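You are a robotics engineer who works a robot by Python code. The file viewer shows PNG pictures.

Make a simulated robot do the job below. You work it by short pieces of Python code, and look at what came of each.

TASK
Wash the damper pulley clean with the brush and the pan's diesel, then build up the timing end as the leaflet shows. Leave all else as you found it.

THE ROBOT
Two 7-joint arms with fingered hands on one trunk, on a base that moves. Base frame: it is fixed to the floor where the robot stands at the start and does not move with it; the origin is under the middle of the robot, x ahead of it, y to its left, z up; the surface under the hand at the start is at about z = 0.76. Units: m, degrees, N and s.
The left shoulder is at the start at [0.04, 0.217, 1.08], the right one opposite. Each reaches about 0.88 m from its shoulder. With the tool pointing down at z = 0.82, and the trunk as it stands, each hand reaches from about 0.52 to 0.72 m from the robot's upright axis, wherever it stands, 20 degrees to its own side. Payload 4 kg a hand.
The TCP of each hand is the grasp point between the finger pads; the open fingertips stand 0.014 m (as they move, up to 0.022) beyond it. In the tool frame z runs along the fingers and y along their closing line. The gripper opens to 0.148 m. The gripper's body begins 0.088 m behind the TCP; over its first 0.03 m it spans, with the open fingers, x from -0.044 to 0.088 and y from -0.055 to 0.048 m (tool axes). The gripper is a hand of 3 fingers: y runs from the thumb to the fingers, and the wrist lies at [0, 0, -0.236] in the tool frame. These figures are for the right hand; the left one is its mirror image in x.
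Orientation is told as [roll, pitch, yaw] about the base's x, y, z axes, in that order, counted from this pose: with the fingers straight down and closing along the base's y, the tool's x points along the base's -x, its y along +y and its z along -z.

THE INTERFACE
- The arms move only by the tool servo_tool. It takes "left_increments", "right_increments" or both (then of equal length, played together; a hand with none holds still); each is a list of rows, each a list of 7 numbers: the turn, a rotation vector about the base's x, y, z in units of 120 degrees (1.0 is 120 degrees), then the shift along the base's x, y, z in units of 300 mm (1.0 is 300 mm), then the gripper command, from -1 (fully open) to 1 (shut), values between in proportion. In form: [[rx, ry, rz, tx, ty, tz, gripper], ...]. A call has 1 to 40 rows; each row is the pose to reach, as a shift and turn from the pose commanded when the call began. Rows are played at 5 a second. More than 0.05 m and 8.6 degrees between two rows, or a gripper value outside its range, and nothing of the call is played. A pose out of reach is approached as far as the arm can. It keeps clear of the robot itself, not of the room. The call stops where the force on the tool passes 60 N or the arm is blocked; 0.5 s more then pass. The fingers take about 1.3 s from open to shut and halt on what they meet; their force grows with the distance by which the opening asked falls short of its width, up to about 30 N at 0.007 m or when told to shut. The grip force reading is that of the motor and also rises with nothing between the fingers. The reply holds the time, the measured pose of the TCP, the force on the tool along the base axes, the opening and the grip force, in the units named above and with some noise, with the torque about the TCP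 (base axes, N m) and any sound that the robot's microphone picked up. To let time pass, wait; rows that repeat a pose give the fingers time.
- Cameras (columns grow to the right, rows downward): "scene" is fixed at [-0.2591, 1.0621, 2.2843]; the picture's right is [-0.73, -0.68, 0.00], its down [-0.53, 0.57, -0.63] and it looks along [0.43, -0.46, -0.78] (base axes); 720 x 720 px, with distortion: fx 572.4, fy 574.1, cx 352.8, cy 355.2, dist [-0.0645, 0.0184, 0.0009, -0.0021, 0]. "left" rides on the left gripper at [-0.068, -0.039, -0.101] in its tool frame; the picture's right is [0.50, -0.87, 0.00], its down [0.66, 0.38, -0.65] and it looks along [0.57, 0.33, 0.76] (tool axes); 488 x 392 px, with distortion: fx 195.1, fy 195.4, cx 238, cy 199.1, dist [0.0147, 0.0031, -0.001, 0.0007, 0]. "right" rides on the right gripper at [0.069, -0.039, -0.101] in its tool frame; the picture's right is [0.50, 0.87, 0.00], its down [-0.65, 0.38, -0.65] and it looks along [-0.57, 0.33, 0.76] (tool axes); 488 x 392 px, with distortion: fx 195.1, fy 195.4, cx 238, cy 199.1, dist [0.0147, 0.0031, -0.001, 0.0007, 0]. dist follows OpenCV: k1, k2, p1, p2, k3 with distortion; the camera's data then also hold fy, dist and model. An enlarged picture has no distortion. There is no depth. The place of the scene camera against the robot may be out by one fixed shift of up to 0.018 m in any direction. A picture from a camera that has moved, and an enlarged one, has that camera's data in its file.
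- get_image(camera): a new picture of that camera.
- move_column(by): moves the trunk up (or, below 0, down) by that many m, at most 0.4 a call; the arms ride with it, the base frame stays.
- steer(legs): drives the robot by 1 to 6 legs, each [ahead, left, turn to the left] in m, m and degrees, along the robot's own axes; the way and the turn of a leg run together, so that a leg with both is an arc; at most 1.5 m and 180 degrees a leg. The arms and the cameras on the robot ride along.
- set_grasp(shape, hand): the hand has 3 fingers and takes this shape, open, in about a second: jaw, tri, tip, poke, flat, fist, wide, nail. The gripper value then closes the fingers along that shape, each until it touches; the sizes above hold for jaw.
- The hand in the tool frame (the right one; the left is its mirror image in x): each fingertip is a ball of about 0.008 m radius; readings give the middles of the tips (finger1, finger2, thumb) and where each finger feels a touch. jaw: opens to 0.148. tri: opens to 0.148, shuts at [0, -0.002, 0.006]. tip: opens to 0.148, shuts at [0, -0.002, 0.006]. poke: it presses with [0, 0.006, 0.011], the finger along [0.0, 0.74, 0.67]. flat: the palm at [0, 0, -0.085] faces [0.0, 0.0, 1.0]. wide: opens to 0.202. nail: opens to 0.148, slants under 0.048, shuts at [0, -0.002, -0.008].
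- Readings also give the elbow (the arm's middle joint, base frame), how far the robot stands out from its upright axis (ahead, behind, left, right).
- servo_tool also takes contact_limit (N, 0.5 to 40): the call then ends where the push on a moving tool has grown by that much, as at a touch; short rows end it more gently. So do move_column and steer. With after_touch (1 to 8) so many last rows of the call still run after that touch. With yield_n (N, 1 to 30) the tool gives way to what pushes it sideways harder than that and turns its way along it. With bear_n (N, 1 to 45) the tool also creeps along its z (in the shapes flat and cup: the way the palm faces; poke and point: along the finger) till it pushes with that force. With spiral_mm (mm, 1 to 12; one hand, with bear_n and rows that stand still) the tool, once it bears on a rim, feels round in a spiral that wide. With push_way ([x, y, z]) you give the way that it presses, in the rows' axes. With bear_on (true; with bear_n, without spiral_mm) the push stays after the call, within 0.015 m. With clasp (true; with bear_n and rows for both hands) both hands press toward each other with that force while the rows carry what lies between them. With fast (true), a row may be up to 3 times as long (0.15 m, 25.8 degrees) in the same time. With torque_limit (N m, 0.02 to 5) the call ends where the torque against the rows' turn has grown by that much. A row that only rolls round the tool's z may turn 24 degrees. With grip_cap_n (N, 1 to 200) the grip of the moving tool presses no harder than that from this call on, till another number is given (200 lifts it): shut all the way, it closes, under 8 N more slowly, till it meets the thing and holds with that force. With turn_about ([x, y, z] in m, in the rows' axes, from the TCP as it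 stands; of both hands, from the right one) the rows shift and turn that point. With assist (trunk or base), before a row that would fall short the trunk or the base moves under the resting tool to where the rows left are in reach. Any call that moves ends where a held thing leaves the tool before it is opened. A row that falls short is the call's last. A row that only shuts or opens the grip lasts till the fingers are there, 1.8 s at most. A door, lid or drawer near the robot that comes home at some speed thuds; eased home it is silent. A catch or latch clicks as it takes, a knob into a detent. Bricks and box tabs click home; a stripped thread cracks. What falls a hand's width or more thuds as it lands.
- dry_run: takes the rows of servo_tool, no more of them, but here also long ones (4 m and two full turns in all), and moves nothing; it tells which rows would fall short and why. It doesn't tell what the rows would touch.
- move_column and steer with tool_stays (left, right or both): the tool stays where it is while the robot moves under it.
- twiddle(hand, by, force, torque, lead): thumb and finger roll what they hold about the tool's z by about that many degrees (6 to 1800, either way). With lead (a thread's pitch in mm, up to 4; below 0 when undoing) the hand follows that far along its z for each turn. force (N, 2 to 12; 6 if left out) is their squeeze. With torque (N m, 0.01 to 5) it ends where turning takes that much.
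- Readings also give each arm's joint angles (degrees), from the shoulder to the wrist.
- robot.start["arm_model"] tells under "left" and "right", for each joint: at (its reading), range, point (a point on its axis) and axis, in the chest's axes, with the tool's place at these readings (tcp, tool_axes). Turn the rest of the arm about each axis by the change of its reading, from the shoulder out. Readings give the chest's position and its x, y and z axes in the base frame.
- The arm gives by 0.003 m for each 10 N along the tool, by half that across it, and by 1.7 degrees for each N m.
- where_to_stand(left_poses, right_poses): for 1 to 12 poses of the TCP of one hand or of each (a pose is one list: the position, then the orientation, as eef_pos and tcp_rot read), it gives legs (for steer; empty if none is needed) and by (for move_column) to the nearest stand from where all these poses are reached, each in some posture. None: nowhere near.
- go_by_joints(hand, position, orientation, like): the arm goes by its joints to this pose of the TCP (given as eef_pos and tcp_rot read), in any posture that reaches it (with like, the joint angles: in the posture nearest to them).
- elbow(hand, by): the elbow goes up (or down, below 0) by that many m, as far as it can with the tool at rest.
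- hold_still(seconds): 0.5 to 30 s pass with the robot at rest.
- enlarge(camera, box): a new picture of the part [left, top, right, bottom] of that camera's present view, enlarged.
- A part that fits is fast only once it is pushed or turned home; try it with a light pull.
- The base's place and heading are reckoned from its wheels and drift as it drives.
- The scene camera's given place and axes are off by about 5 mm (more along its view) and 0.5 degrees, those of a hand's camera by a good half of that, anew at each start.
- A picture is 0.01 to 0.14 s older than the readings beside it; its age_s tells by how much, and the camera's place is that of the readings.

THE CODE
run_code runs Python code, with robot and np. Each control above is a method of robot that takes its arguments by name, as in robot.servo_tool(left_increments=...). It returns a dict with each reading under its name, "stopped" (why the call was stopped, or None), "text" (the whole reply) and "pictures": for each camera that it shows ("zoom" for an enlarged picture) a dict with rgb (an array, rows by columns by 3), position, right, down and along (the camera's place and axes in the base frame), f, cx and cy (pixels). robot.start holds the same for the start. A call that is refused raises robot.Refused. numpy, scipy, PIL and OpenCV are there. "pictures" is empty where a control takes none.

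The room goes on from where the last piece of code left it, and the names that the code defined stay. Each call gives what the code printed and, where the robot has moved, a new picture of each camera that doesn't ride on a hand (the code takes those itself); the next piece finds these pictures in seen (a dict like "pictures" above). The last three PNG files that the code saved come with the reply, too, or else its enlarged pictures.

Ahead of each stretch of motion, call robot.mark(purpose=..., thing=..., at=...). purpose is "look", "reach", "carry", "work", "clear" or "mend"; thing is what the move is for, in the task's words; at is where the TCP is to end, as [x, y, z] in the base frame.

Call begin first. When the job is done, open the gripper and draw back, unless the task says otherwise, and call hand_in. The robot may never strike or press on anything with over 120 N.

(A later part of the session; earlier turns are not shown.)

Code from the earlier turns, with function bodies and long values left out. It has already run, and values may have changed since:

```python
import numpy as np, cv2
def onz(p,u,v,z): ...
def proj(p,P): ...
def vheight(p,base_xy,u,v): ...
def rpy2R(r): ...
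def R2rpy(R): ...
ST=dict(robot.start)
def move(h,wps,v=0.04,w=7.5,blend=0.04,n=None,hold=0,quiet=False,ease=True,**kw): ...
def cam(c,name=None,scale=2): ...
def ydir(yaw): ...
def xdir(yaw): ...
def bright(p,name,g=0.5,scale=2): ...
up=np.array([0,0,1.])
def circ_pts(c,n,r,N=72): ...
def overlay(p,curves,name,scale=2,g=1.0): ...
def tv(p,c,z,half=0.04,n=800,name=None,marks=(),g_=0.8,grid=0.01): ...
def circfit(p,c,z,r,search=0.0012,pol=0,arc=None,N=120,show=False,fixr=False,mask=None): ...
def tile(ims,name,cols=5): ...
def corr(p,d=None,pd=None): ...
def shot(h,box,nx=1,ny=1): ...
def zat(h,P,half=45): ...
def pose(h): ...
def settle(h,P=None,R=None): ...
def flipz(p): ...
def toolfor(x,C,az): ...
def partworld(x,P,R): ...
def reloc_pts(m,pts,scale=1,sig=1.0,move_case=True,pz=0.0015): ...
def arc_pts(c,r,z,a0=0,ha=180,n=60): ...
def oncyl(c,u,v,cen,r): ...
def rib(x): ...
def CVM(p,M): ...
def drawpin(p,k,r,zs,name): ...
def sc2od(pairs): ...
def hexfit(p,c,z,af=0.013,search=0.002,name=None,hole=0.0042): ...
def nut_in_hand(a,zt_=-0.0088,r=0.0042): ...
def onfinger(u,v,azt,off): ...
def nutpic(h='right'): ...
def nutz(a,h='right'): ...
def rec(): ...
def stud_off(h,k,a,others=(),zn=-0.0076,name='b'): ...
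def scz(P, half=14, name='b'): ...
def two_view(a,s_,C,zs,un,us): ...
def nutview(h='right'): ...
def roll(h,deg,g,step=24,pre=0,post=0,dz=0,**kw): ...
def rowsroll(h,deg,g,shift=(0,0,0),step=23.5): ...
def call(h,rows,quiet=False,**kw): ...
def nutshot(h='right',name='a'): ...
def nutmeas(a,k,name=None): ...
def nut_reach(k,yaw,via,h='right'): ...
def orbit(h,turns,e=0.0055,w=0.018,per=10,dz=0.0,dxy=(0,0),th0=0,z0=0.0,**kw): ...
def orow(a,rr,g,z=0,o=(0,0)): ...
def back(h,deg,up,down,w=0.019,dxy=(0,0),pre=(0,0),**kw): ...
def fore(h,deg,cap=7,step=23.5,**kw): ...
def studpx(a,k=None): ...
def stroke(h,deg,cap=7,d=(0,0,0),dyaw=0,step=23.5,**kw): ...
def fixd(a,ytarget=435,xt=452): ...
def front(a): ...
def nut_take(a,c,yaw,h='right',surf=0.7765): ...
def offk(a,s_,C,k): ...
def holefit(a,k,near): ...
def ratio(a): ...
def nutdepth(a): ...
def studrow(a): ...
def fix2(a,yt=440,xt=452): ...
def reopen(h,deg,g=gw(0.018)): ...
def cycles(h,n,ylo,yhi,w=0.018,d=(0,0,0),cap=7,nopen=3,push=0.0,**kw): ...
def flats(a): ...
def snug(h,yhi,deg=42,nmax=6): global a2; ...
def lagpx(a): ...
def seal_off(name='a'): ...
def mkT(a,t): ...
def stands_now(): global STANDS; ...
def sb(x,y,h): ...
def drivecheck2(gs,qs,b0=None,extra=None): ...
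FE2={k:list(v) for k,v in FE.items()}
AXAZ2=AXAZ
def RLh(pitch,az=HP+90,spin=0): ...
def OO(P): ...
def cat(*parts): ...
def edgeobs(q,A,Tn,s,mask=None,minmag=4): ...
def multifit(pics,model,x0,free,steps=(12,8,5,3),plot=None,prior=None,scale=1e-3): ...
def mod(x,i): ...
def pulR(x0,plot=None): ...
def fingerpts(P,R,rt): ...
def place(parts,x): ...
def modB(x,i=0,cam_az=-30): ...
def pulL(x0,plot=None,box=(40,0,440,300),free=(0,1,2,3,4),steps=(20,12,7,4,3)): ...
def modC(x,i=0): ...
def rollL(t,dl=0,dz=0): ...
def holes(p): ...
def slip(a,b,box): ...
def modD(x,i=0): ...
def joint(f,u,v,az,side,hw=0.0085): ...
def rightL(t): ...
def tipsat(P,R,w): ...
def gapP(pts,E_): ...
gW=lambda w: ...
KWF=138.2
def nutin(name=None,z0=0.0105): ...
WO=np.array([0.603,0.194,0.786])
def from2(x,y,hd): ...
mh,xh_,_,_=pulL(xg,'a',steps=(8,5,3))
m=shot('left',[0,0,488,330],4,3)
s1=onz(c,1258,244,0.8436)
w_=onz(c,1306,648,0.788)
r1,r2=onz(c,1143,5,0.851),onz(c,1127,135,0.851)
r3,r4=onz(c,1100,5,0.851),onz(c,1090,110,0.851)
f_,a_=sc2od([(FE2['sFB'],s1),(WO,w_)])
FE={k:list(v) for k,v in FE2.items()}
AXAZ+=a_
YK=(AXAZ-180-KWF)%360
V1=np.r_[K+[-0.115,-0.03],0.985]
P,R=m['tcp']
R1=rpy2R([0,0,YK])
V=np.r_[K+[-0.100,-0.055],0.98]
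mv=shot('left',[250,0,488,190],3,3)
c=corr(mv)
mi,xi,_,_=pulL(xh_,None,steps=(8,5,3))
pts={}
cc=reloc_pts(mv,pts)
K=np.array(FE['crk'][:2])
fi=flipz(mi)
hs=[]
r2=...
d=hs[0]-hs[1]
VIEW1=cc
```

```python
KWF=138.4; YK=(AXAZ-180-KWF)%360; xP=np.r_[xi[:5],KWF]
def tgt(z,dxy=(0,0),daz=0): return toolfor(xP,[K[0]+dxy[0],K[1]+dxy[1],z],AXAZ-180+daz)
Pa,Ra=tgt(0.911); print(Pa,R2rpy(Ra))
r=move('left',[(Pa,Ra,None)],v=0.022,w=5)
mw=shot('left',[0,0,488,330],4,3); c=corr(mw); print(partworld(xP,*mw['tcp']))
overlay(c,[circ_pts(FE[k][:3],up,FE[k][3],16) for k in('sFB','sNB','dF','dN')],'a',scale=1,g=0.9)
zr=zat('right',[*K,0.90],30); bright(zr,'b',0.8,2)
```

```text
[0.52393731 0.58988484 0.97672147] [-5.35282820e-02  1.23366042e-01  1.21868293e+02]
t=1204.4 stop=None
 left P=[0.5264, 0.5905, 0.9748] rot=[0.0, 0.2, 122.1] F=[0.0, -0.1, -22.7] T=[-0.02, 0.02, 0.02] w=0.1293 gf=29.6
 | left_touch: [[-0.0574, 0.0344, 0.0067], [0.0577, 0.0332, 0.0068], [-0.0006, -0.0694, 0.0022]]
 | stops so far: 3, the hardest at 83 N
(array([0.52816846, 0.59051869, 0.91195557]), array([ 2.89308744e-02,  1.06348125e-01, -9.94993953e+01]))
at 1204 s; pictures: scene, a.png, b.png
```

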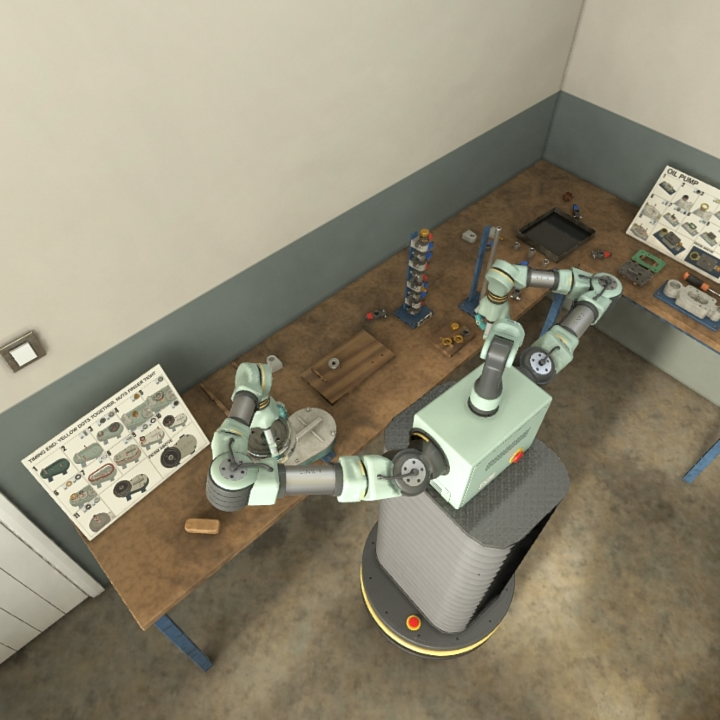

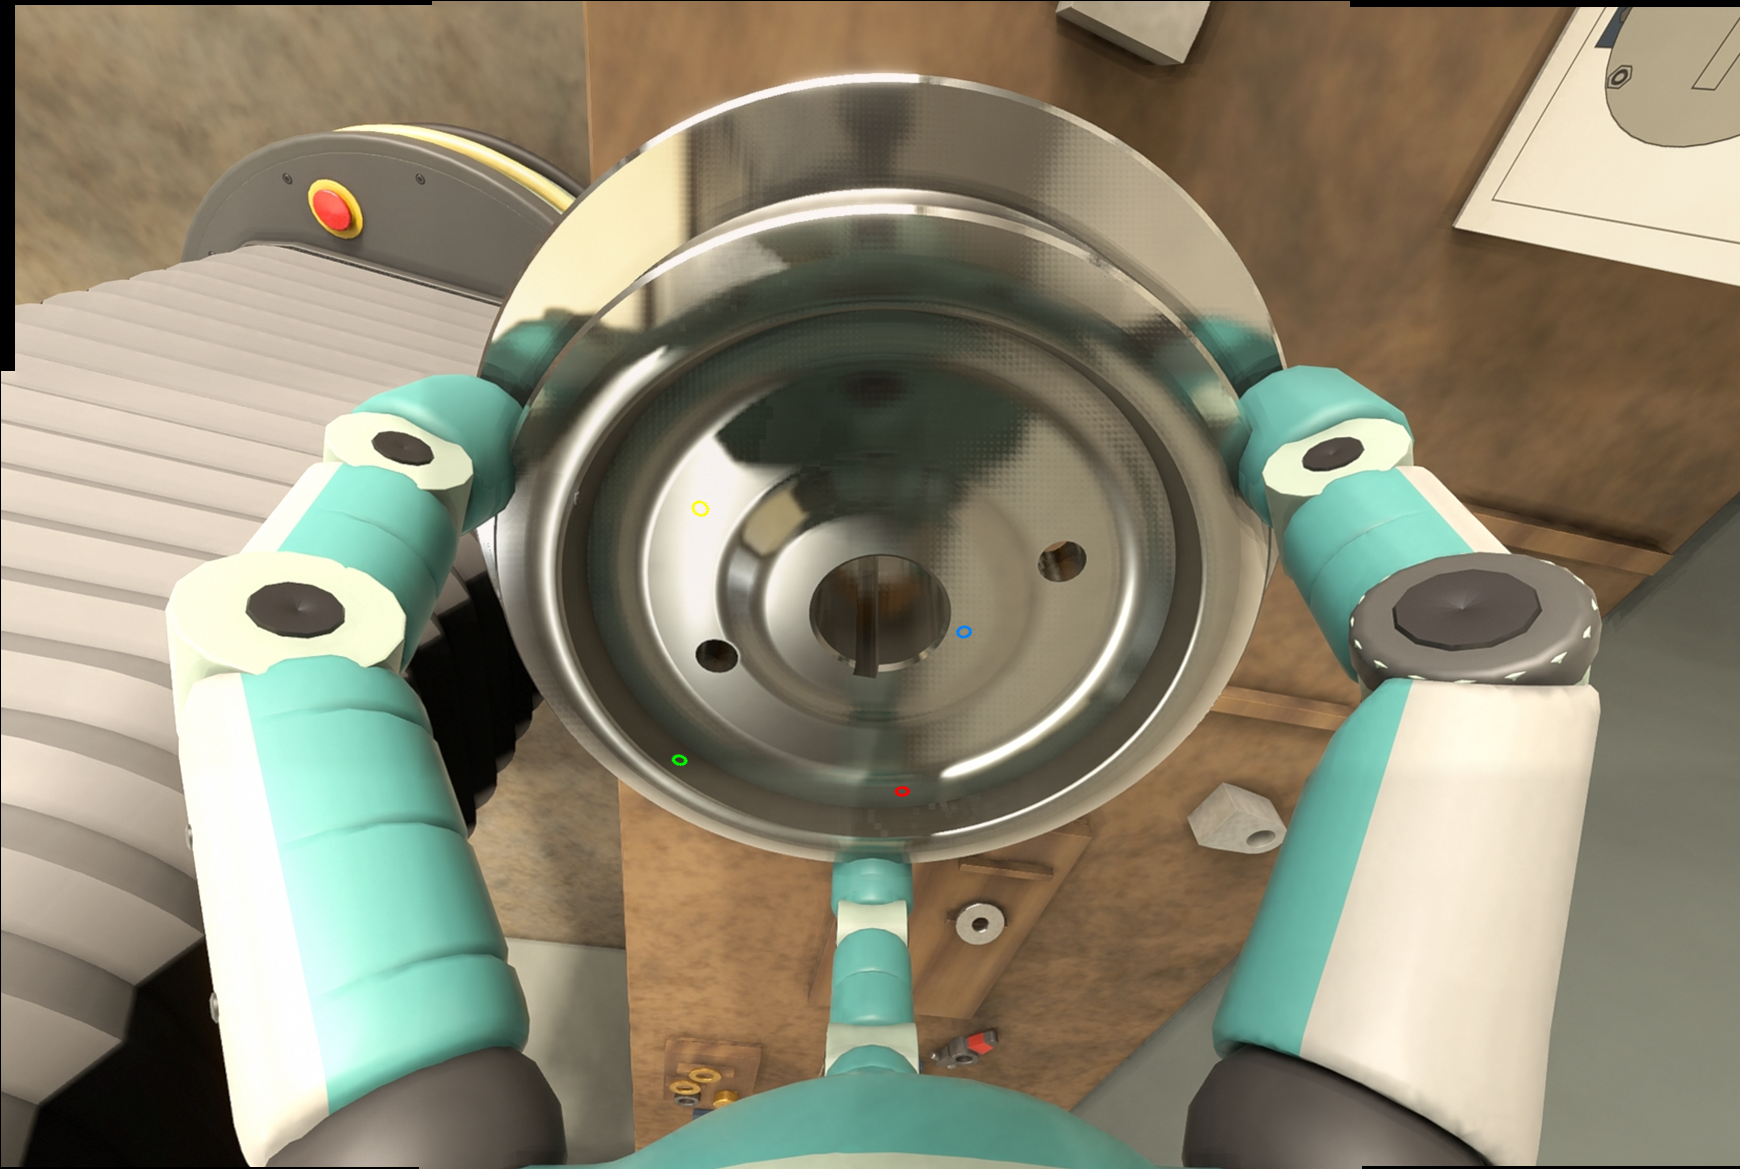

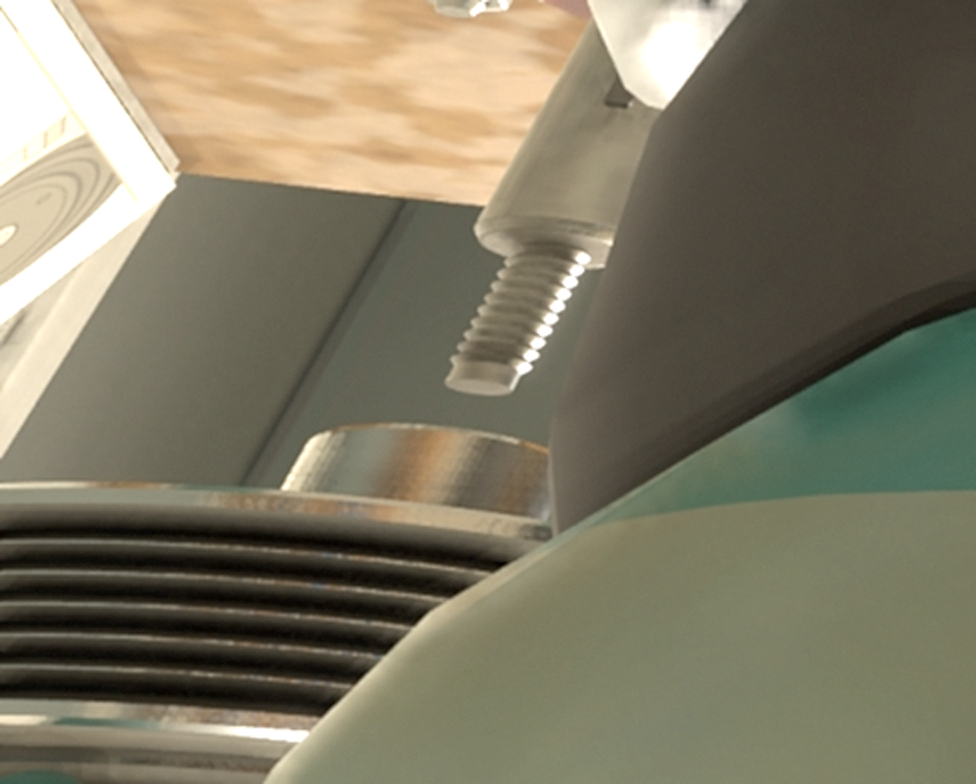

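```python
def sidefit(zr,Eh,plot='b',hub=True):
    c=corr(zr); o=np.array(c['position']); az=np.degrees(np.arctan2(o[1]-K[1],o[0]-K[0])); lat=ydir(az)
    def vline(C,r,sgn,z0,z1,n=20): return np.c_[np.tile(C[:2]+sgn*r*lat[:2],(n,1)),np.linspace(z0,z1,n)],np.tile(up,(n,1))
    def mC(x,i=0):
        C=np.r_[K,0]+x[0]*lat; A,T=cat(vline(C,0.0127,1,0.858,0.879),vline(C,0.0127,-1,0.876,0.880,5),arc_pts(C,0.005,0.901,a0=az+180,ha=80),arc_pts(C,0.0118,0.882,a0=az,ha=70)); return A+[0,0,x[1]],T
    def mH(x,i=0):
        C=np.r_[Eh[:2],0]+x[0]*lat; A,T=cat(arc_pts(C,0.019,Eh[2]+0.001,a0=az,ha=80,n=90),vline(C,0.019,1,Eh[2]+0.002,Eh[2]+0.009,8)); return A+[0,0,x[1]],T
    return c,az,lat,mC,mH
c,az,lat,mC,mH=sidefit(zr,partworld(xP,*mw['tcp'])[0]); print(az,lat)
X=vheight(c,K,481/2,384/2); d0=[(X[:2]-K)@lat[:2],X[2]-0.901]; print(d0)
overlay(c,[mC(d0)[0],mH(d0)[0],circ_pts(np.r_[partworld(xP,*mw['tcp'])[0][:2],partworld(xP,*mw['tcp'])[0][2]+0.021]+d0[0]*lat+[0,0,d0[1]],up,0.080,200)],'b',scale=2,g=0.8)
def regplane(p1,p2,cen,half,z=0.76,n=400):
    A=tv(p1,cen,z,half,n,grid=None); B=tv(p2,cen,z,half,n,grid=None); g=lambda im:(lambda a:a-cv2.GaussianBlur(a,(0,0),25))(np.log(cv2.GaussianBlur(im.mean(2).astype(np.float32),(0,0),1.5)+5))
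    a,b=g(A),g(B); k=n//8; res=cv2.matchTemplate(b,a[k:-k,k:-k],cv2.TM_CCOEFF_NORMED); _,mx,_,l=cv2.minMaxLoc(res)
    return np.array([-(l[1]-k),-(l[0]-k)])*2*half/n,round(mx,2),np.hstack([A,B])
cw=corr(mw); o=[]
for cen in ([0.66,0.60],[0.70,0.62],[0.74,0.58],[0.69,0.56]):
    d,q_,im=regplane(VIEW1,cw,cen,0.025); print(cen,(d*1e3).round(1),q_); o.append(im)
tile(o,'a',2)
```

```text
-108.71473362310837 [ 0.9471278  -0.32085656  0.        ]
[np.float64(0.0022666866446747523), np.float64(0.0015118826284954423)]
[0.66, 0.6] [0.1 6.2] 0.15
[0.7, 0.62] [-6.2  2. ] 0.06
[0.74, 0.58] [-1.6  6.2] 0.04
[0.69, 0.56] [3.  6.2] 0.07
at 1204 s; pictures: b.png, a.png
```

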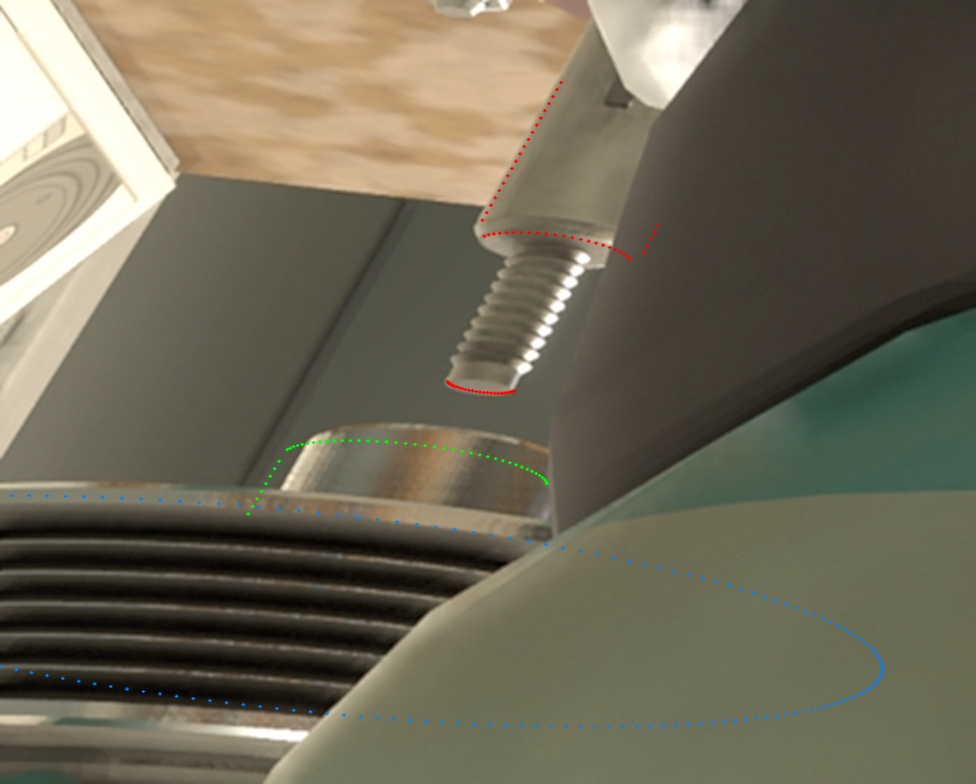

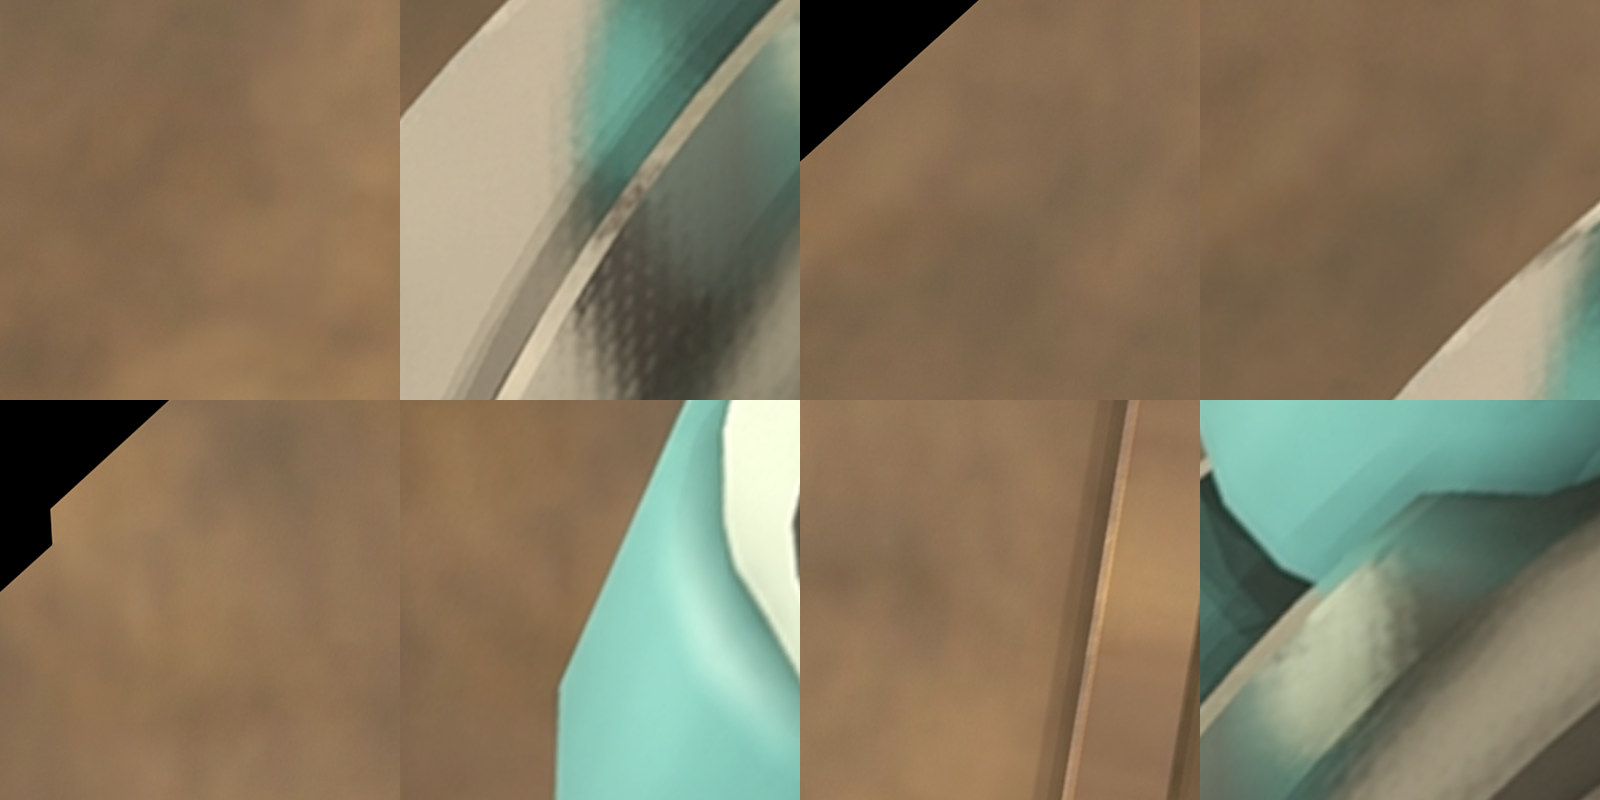

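```python
def sideoff(zr,Eh,d0,dh,plot='b'):
    c,az,lat,mC,mH=sidefit(zr,Eh)
    dc,s1=multifit([c],mC,d0,(0,1),steps=(5,3,2)); dh,s2=multifit([c],mH,np.array(d0)+dh,(0,1),steps=(6,4,3,2))
    overlay(c,[mC(dc)[0],mH(dh)[0]],plot,scale=2,g=0.8); off=(Eh[:2]-K)@lat[:2]+dh[0]-dc[0]
    print('crank',dc.round(4),s1,'hub',dh.round(4),s2,'\n lateral offset %.4f, hub end z %.4f (by readings %.4f, %.4f)'%(off,Eh[2]+dh[1]-dc[1],(Eh[:2]-K)@lat[:2],Eh[2])); return off,Eh[2]+dh[1]-dc[1],dc
Eh=partworld(xP,*mw['tcp'])[0]
off,zh,dc=sideoff(zr,Eh,d0,[-0.003,-0.0025])
c=corr(zr); X=oncyl(c,618/2,101/2,np.r_[K+dc[0]*lat[:2],0],0.0155); print('key',X.round(4),np.degrees(np.arctan2(*(X[:2]-K-dc[0]*lat[:2])[::-1])))
```

```text
crank [0.0027 0.0018] n [62] med 0.25 good 0.89 hub [-0.0002 -0.0012] n [40] med 0.49 good 0.90 
 lateral offset -0.0005, hub end z 0.9089 (by readings 0.0024, 0.9120)
key [0.5253 0.5739 0.8646] -100.14666906239827
at 1204 s; pictures: b.png
```

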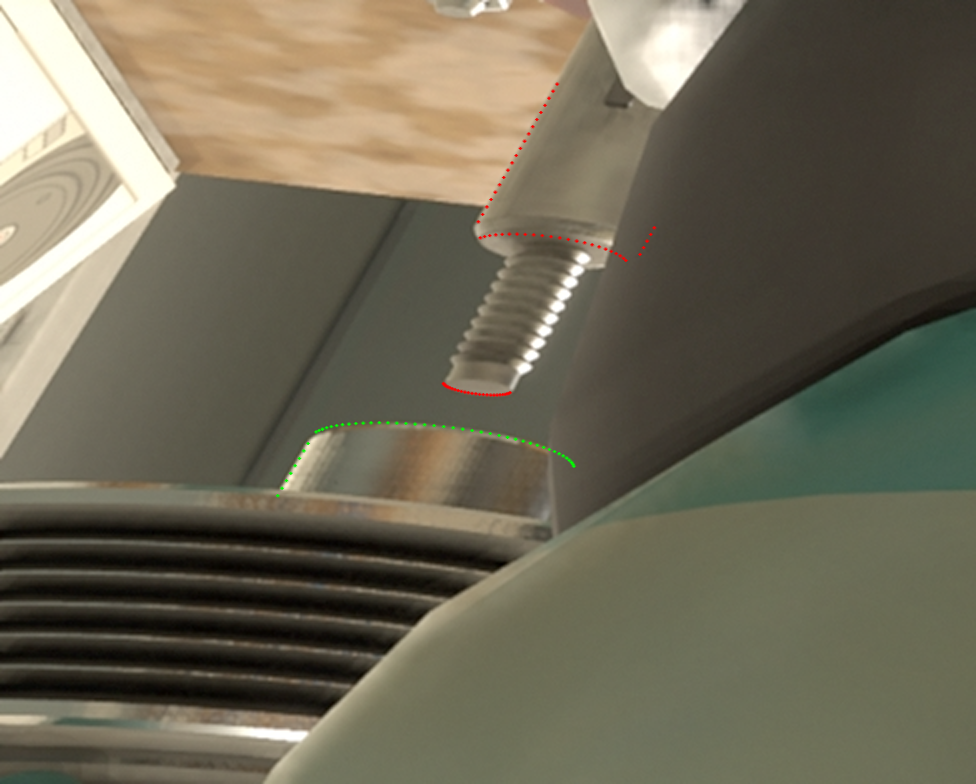

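```python
d=0.0004*lat+[0,-0.0002,0]
rows=[[0,0,-0.3/120,d[0]/0.3,d[1]/0.3,-z/0.3,1.0] for z in (0.005,0.010,0.015,0.020,0.023,0.0255,0.028,0.0305,0.033,0.036,0.039)]
r=call('left',rows,contact_limit=7); print(r['left_fingertips'])
mj,xj,Ej,nj=pulL(xi,'a',steps=(8,5,3))
zr=zat('right',[*K,0.88],30); bright(zr,'b',0.8,2)
```

```text
t=1207.4 stop=None
 left P=[0.5245, 0.5898, 0.941] rot=[0.1, 0.1, 121.6] F=[1.5, -1.2, -23.4] T=[-0.08, -0.02, 0.01] w=0.1293 gf=30.2
 | left_touch: [[-0.0568, 0.034, 0.0063], [0.0592, 0.0328, 0.0075], [0.0, -0.0686, 0.0024]]
 | stops so far: 3, the hardest at 83 N
[[-0.061, 0.0362, 0.0056], [0.0613, 0.0344, 0.0065], [0.0001, -0.0739, 0.0073]]
in hand [-0.0008 -0.0016 -0.0662] [-0.23  0.08] n [171] med 0.32 good 0.84 
 hub end [0.5265 0.5901 0.874 ] tilt 179.7 az -177.9
at 1207 s; pictures: scene, a.png, b.png
```

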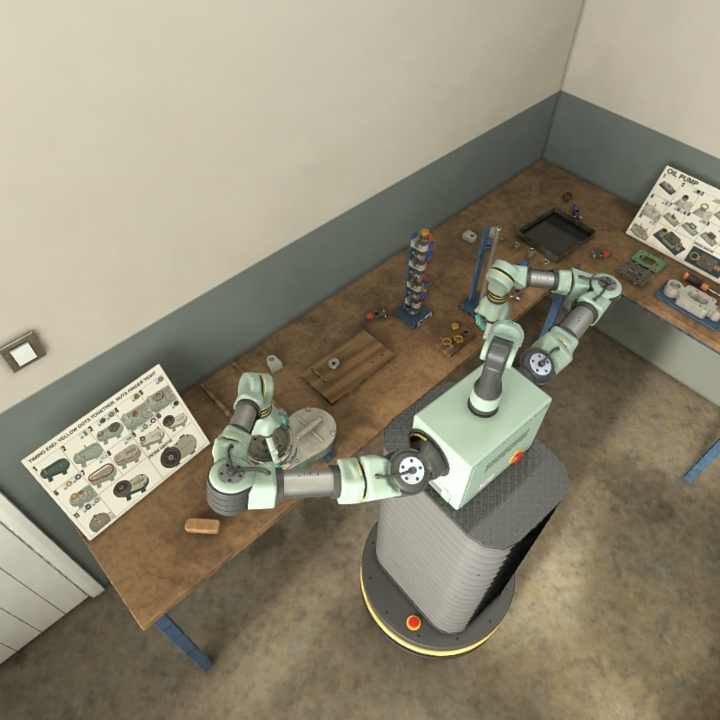

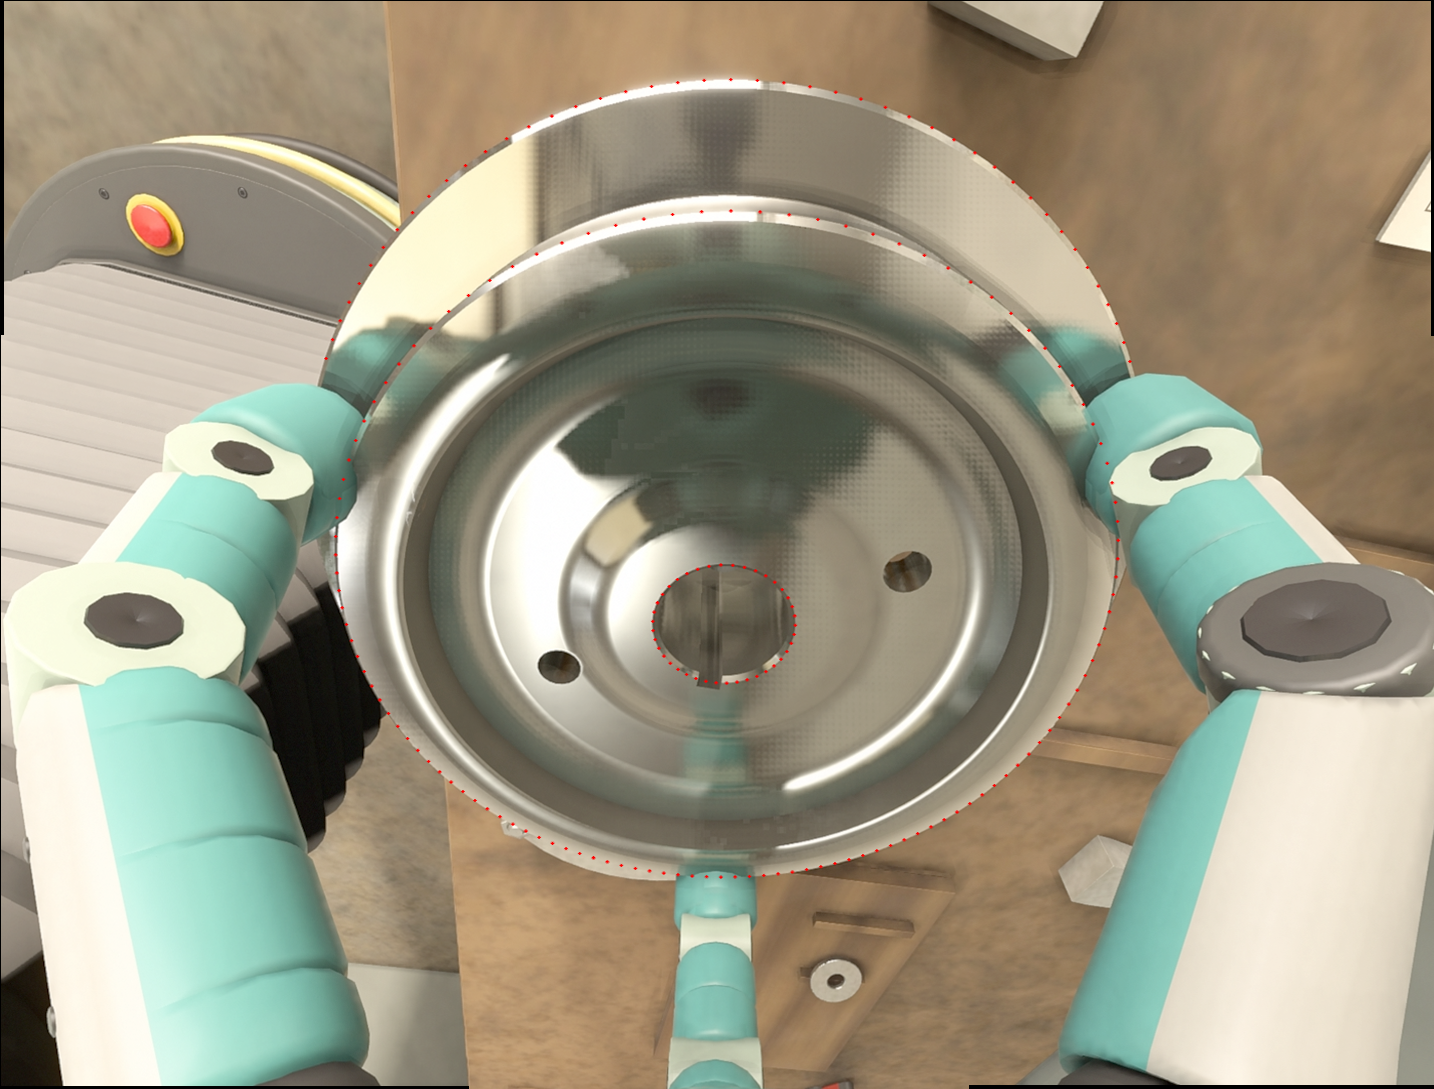

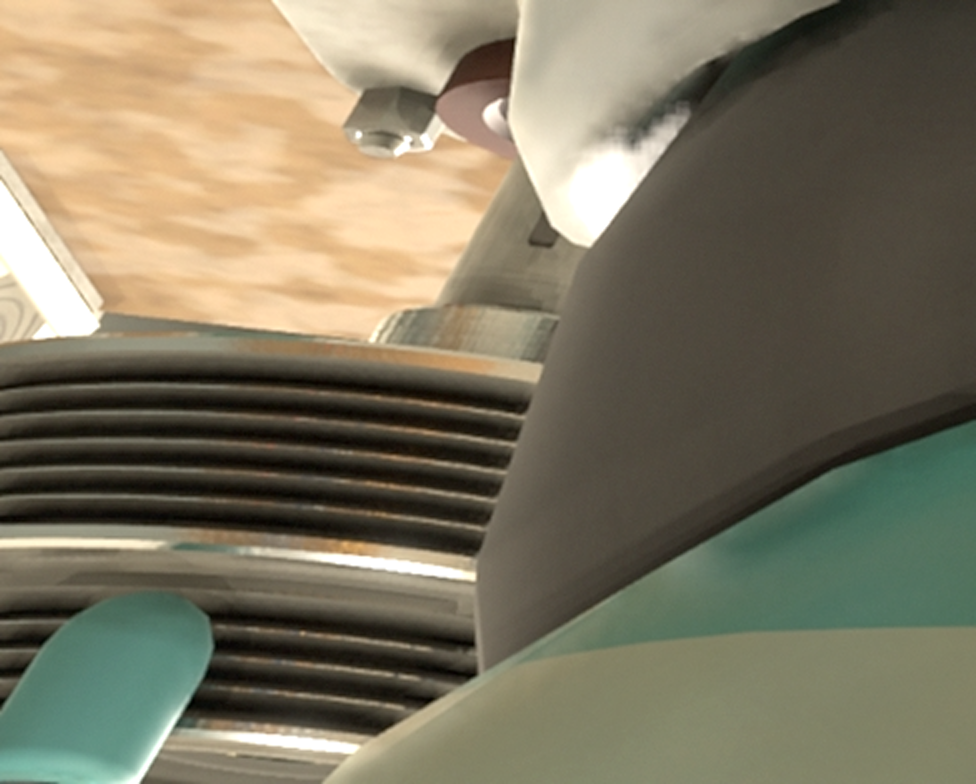

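```python
rows=[[0,0,0,0.0003/0.3,-0.00025/0.3,-z/0.3,1.0] for z in (0.003,0.006,0.008,0.010,0.013,0.017,0.021,0.025,0.029,0.032,0.035,0.038,0.041,0.044,0.047,0.050,0.053)]
r=call('left',rows,contact_limit=8); print(r['left_fingertips'])
mj,xj,Ej,nj=pulL(xj,'a',steps=(8,5,3))
zr=zat('right',[*K,0.86],30); bright(zr,'b',0.8,2)
```

```text
t=1211.5 stop=stopped in row 17 (left hand): the force on the tool changed by as much as was asked; the commanded pose now lies on the row's line, as far along as the tool got
 left P=[0.526, 0.5898, 0.8968] rot=[0.3, 0.1, 121.6] F=[0.0, 2.5, -12.0] T=[-0.09, 0.08, -0.01] w=0.1249 gf=30.2
 | left_touch: [[-0.0598, 0.0334, 0.0076], [0.0567, 0.0331, 0.0081], [0.0003, -0.0686, 0.0046]]
 | stops so far: 3, the hardest at 83 N
[[-0.06, 0.0347, 0.0066], [0.0589, 0.0336, 0.008], [-0.0002, -0.0704, 0.007]]
in hand [-0.0003 -0.0017 -0.0688] [-0.87  0.15] n [136] med 0.67 good 0.63 
 hub end [0.5275 0.5885 0.8278] tilt 179.3 az -173.2
at 1211 s; pictures: scene, a.png, b.png
```

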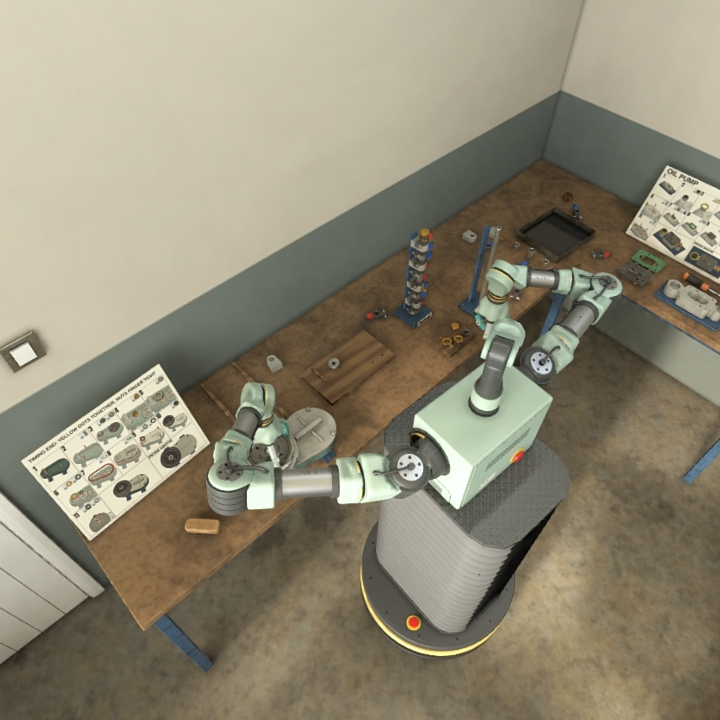

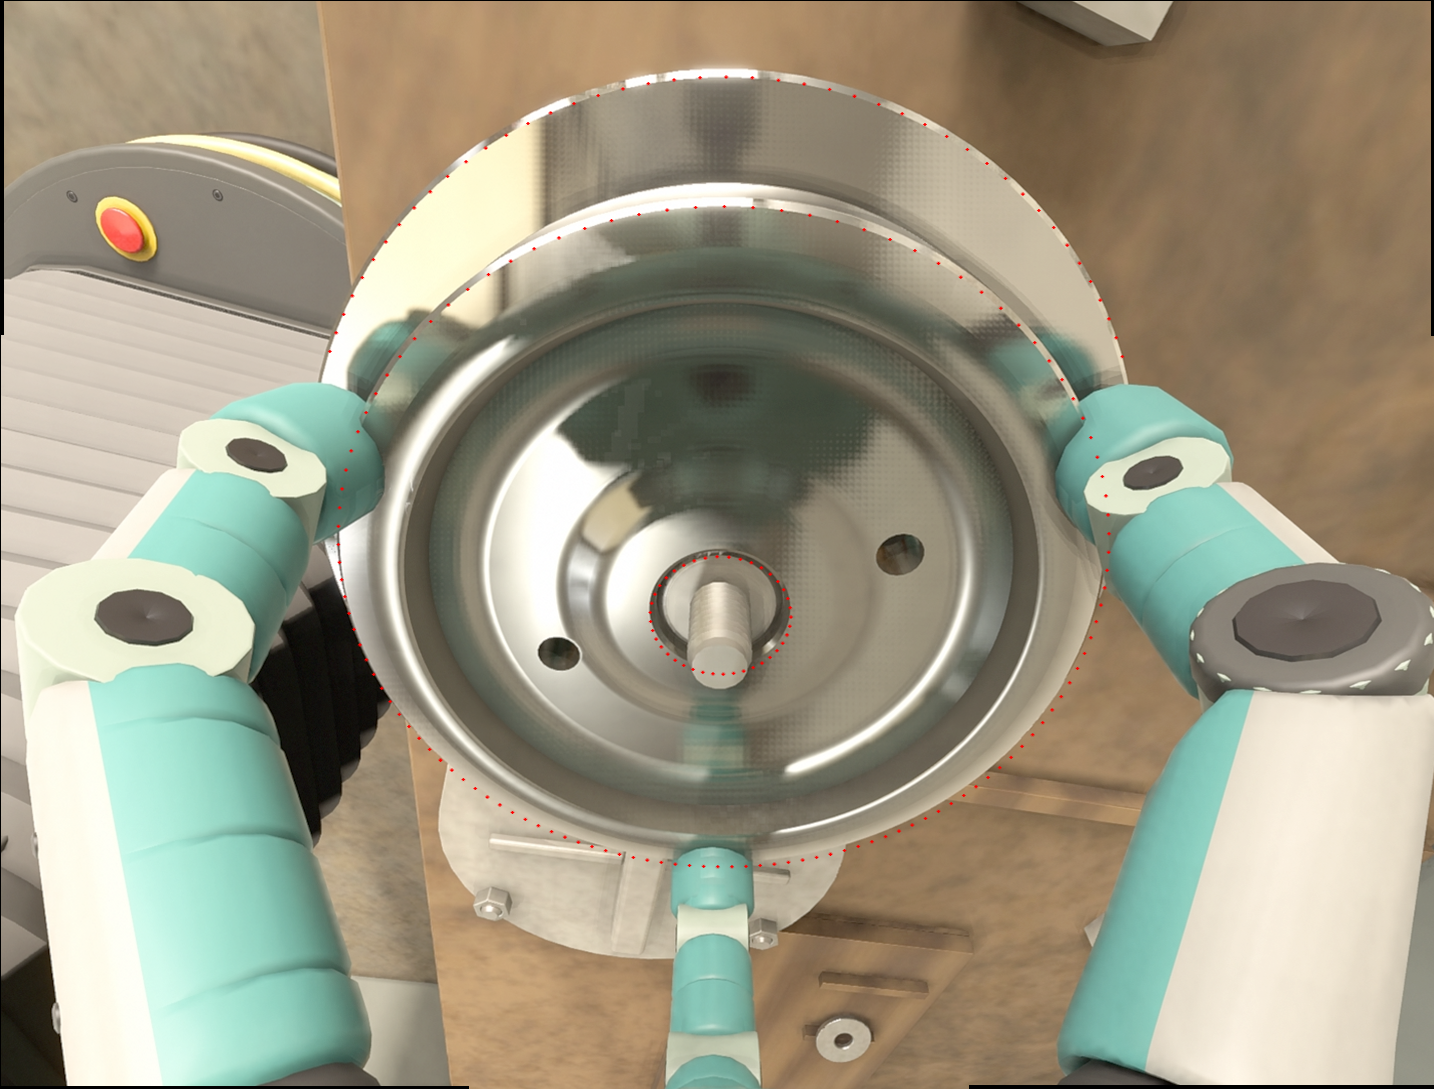

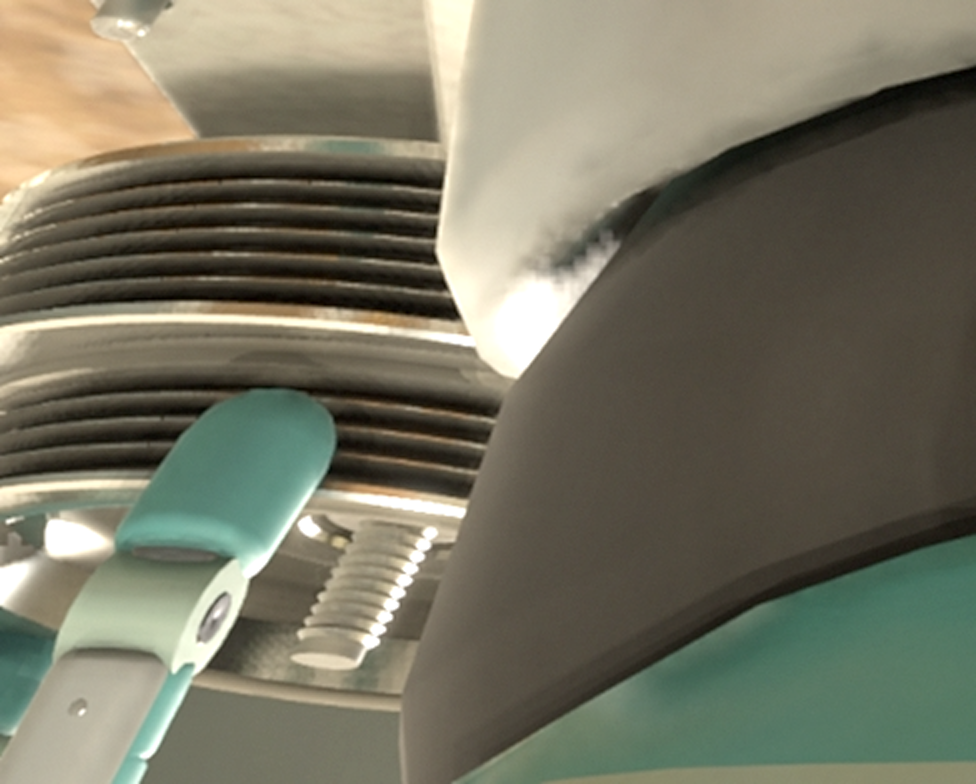

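```python
robot.mark(purpose='work',thing='damper pulley (press home)',at=[0.5255,0.59,0.892])
r=call('left',[[0,0,0,0,0.0003/0.3,-z/0.3,1.0] for z in (0.003,0.006,0.008,0.010)],contact_limit=20); print(r['left_fingertips'])
mj,xj,Ej,nj=pulL(xj,'a',steps=(14,8,5,3))
z=zat('left',[*K,0.89],32); bright(z,'b',0.7,2); zC=z
```

```text
t=1212.3 stop=stopped in row 2 (right hand): the held thing left the tool; the commanded pose is now the measured one
 left P=[0.526, 0.5891, 0.899] rot=[0.5, 0.0, 121.7] F=[-2.1, 1.6, -16.0] T=[-0.09, 0.05, 0.0] w=0.1214 gf=29.4
 | left_touch: [[-0.0593, 0.0339, 0.007], [0.0571, 0.0331, 0.0067], [0.0, -0.0684, 0.0054]]
 | heard: thud
 | stops so far: 3, the hardest at 83 N
[[-0.06, 0.0347, 0.0066], [0.0581, 0.0348, 0.0071], [-0.0002, -0.0706, 0.0065]]
in hand [-0.0006 -0.0033 -0.0681] [-2.71  0.61] n [68] med 0.87 good 0.51 
 hub end [0.5312 0.5877 0.8435] tilt 176.8 az -162.9
at 1214 s; pictures: scene, a.png, b.png
```

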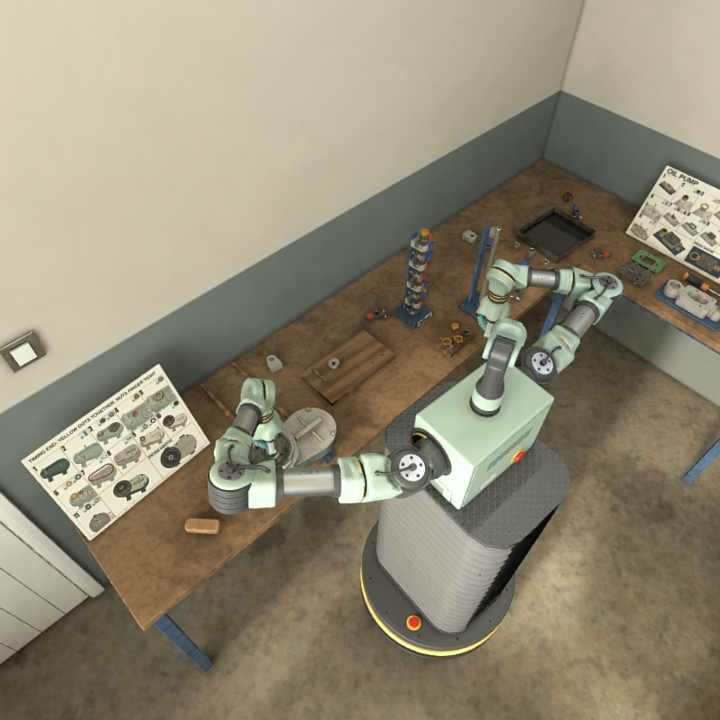

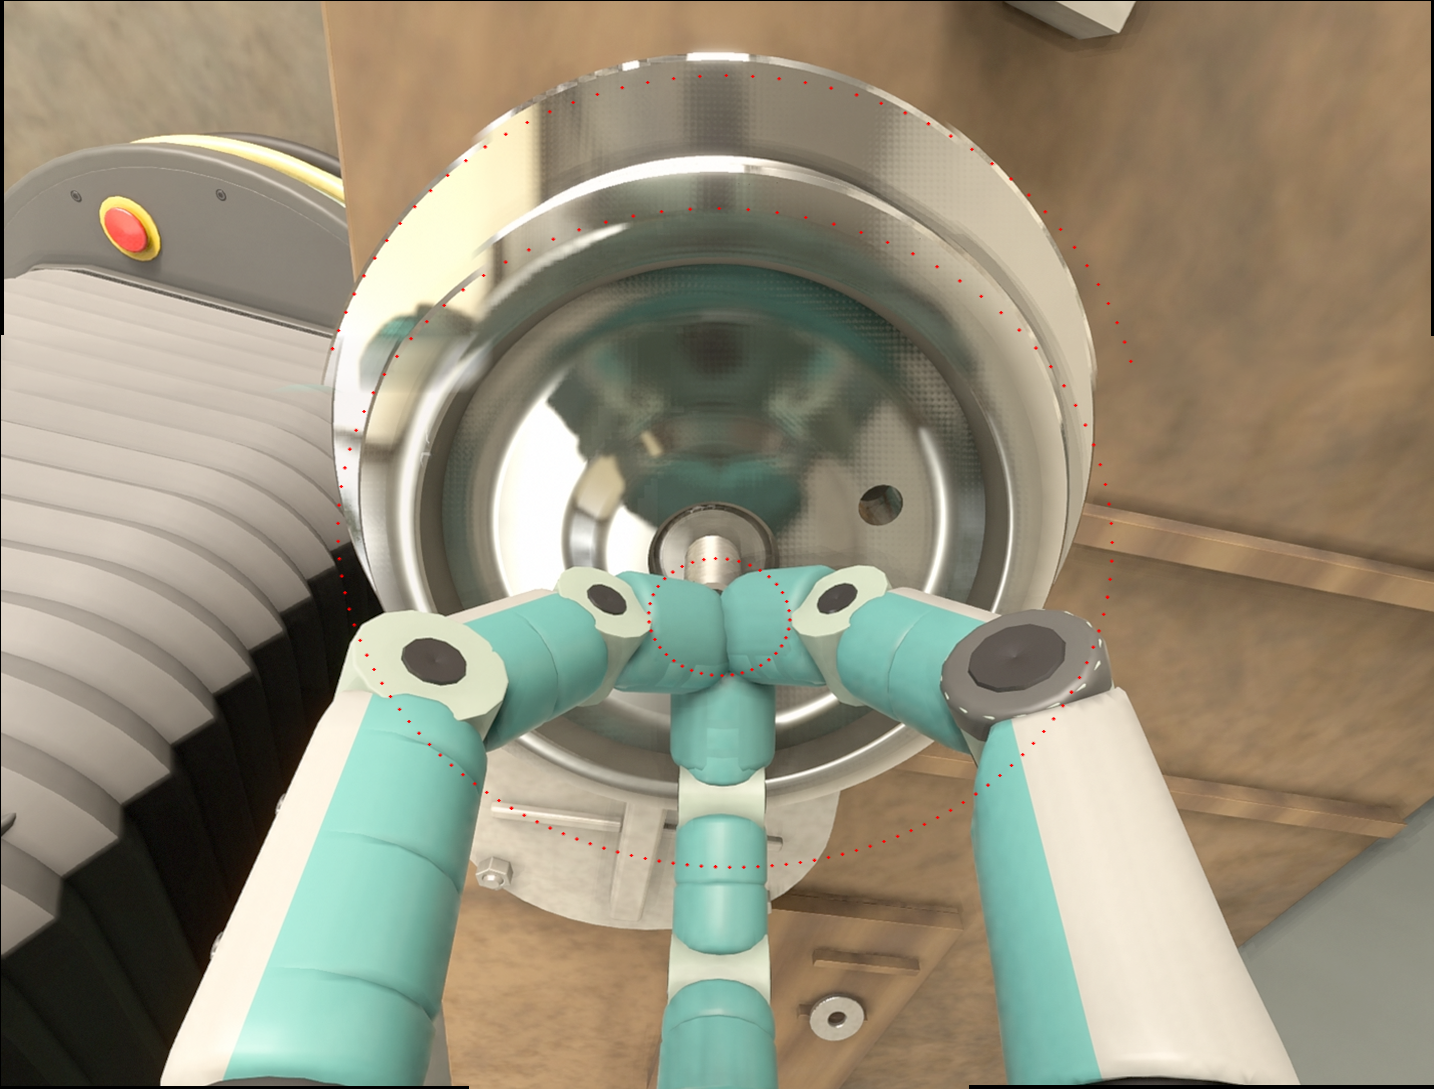

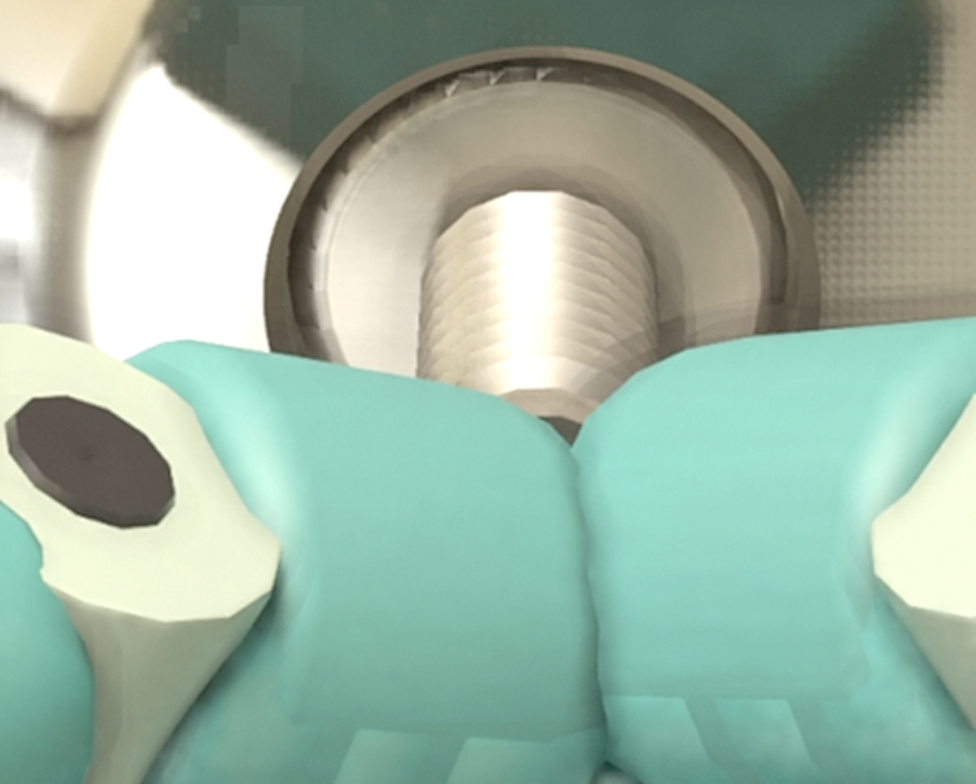

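```python
print(ST['text'])
pr=cam('right','a',2); sc=cam('scene','b',2)
z=shot('right',[150,100,330,245]); bright(z,'c',0.7,2)
```

```text
t: 1212.3
left_eef_pos: [0.526, 0.5891, 0.899]
left_tcp_rot: [0.5, 0.0, 121.7]
left_ft_force: [-2.1, 1.6, -16.0]
left_ft_torque: [-0.09, 0.05, 0.0]
left_gripper_width: 0.1214
left_gripper_force: 29.4
left_shape: wide
left_fingertips: [[-0.06, 0.0347, 0.0066], [0.0581, 0.0348, 0.0071], [-0.0002, -0.0706, 0.0065]]
left_touch: [[-0.0593, 0.0339, 0.007], [0.0571, 0.0331, 0.0067], [0.0, -0.0684, 0.0054]]
left_joint angles: [110.0, 62.6, -120.9, 115.1, -113.0, 88.4, 68.2]
left_elbow: [0.3748, 0.8124, 1.2108]
right_eef_pos: [0.2389, -0.1092, 0.9521]
right_tcp_rot: [0.2, 0.3, 77.3]
right_ft_force: [-0.2, 0.2, -1.0]
right_ft_torque: [0.02, -0.01, 0.01]
right_gripper_width: 0.0039
right_gripper_force: 0.0
right_shape: nail
right_fingertips: [[0.0082, 0.005, -0.0084], [-0.0097, 0.0049, -0.0077], [0.0002, -0.0115, -0.008]]
right_joint angles: [110.8, 87.7, -104.7, 134.3, -123.6, 115.0, 8.4]
right_elbow: [-0.0136, -0.237, 1.167]
left joints allow a turn about the tool's z of: [240.0, -110.0]
trunk travel left (down, up): [-0.331, 0.175]
robot x, y, heading: [0.0351, 0.3468, -12.9]
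stands out: [0.491, 0.276, 0.607, 0.648]
chest position: [0.0412, 0.3475, 1.1595]
chest axes: [[0.9747, -0.2233, -0.0044], [0.2233, 0.9747, -0.001], [0.0045, 0.0, 1.0]]
heard: thud
stops so far: 3, the hardest at 83 N
stopped in row 2 (right hand): the held thing left the tool; the commanded pose is now the measured one
at 1214 s; pictures: a.png, b.png, c.png
```

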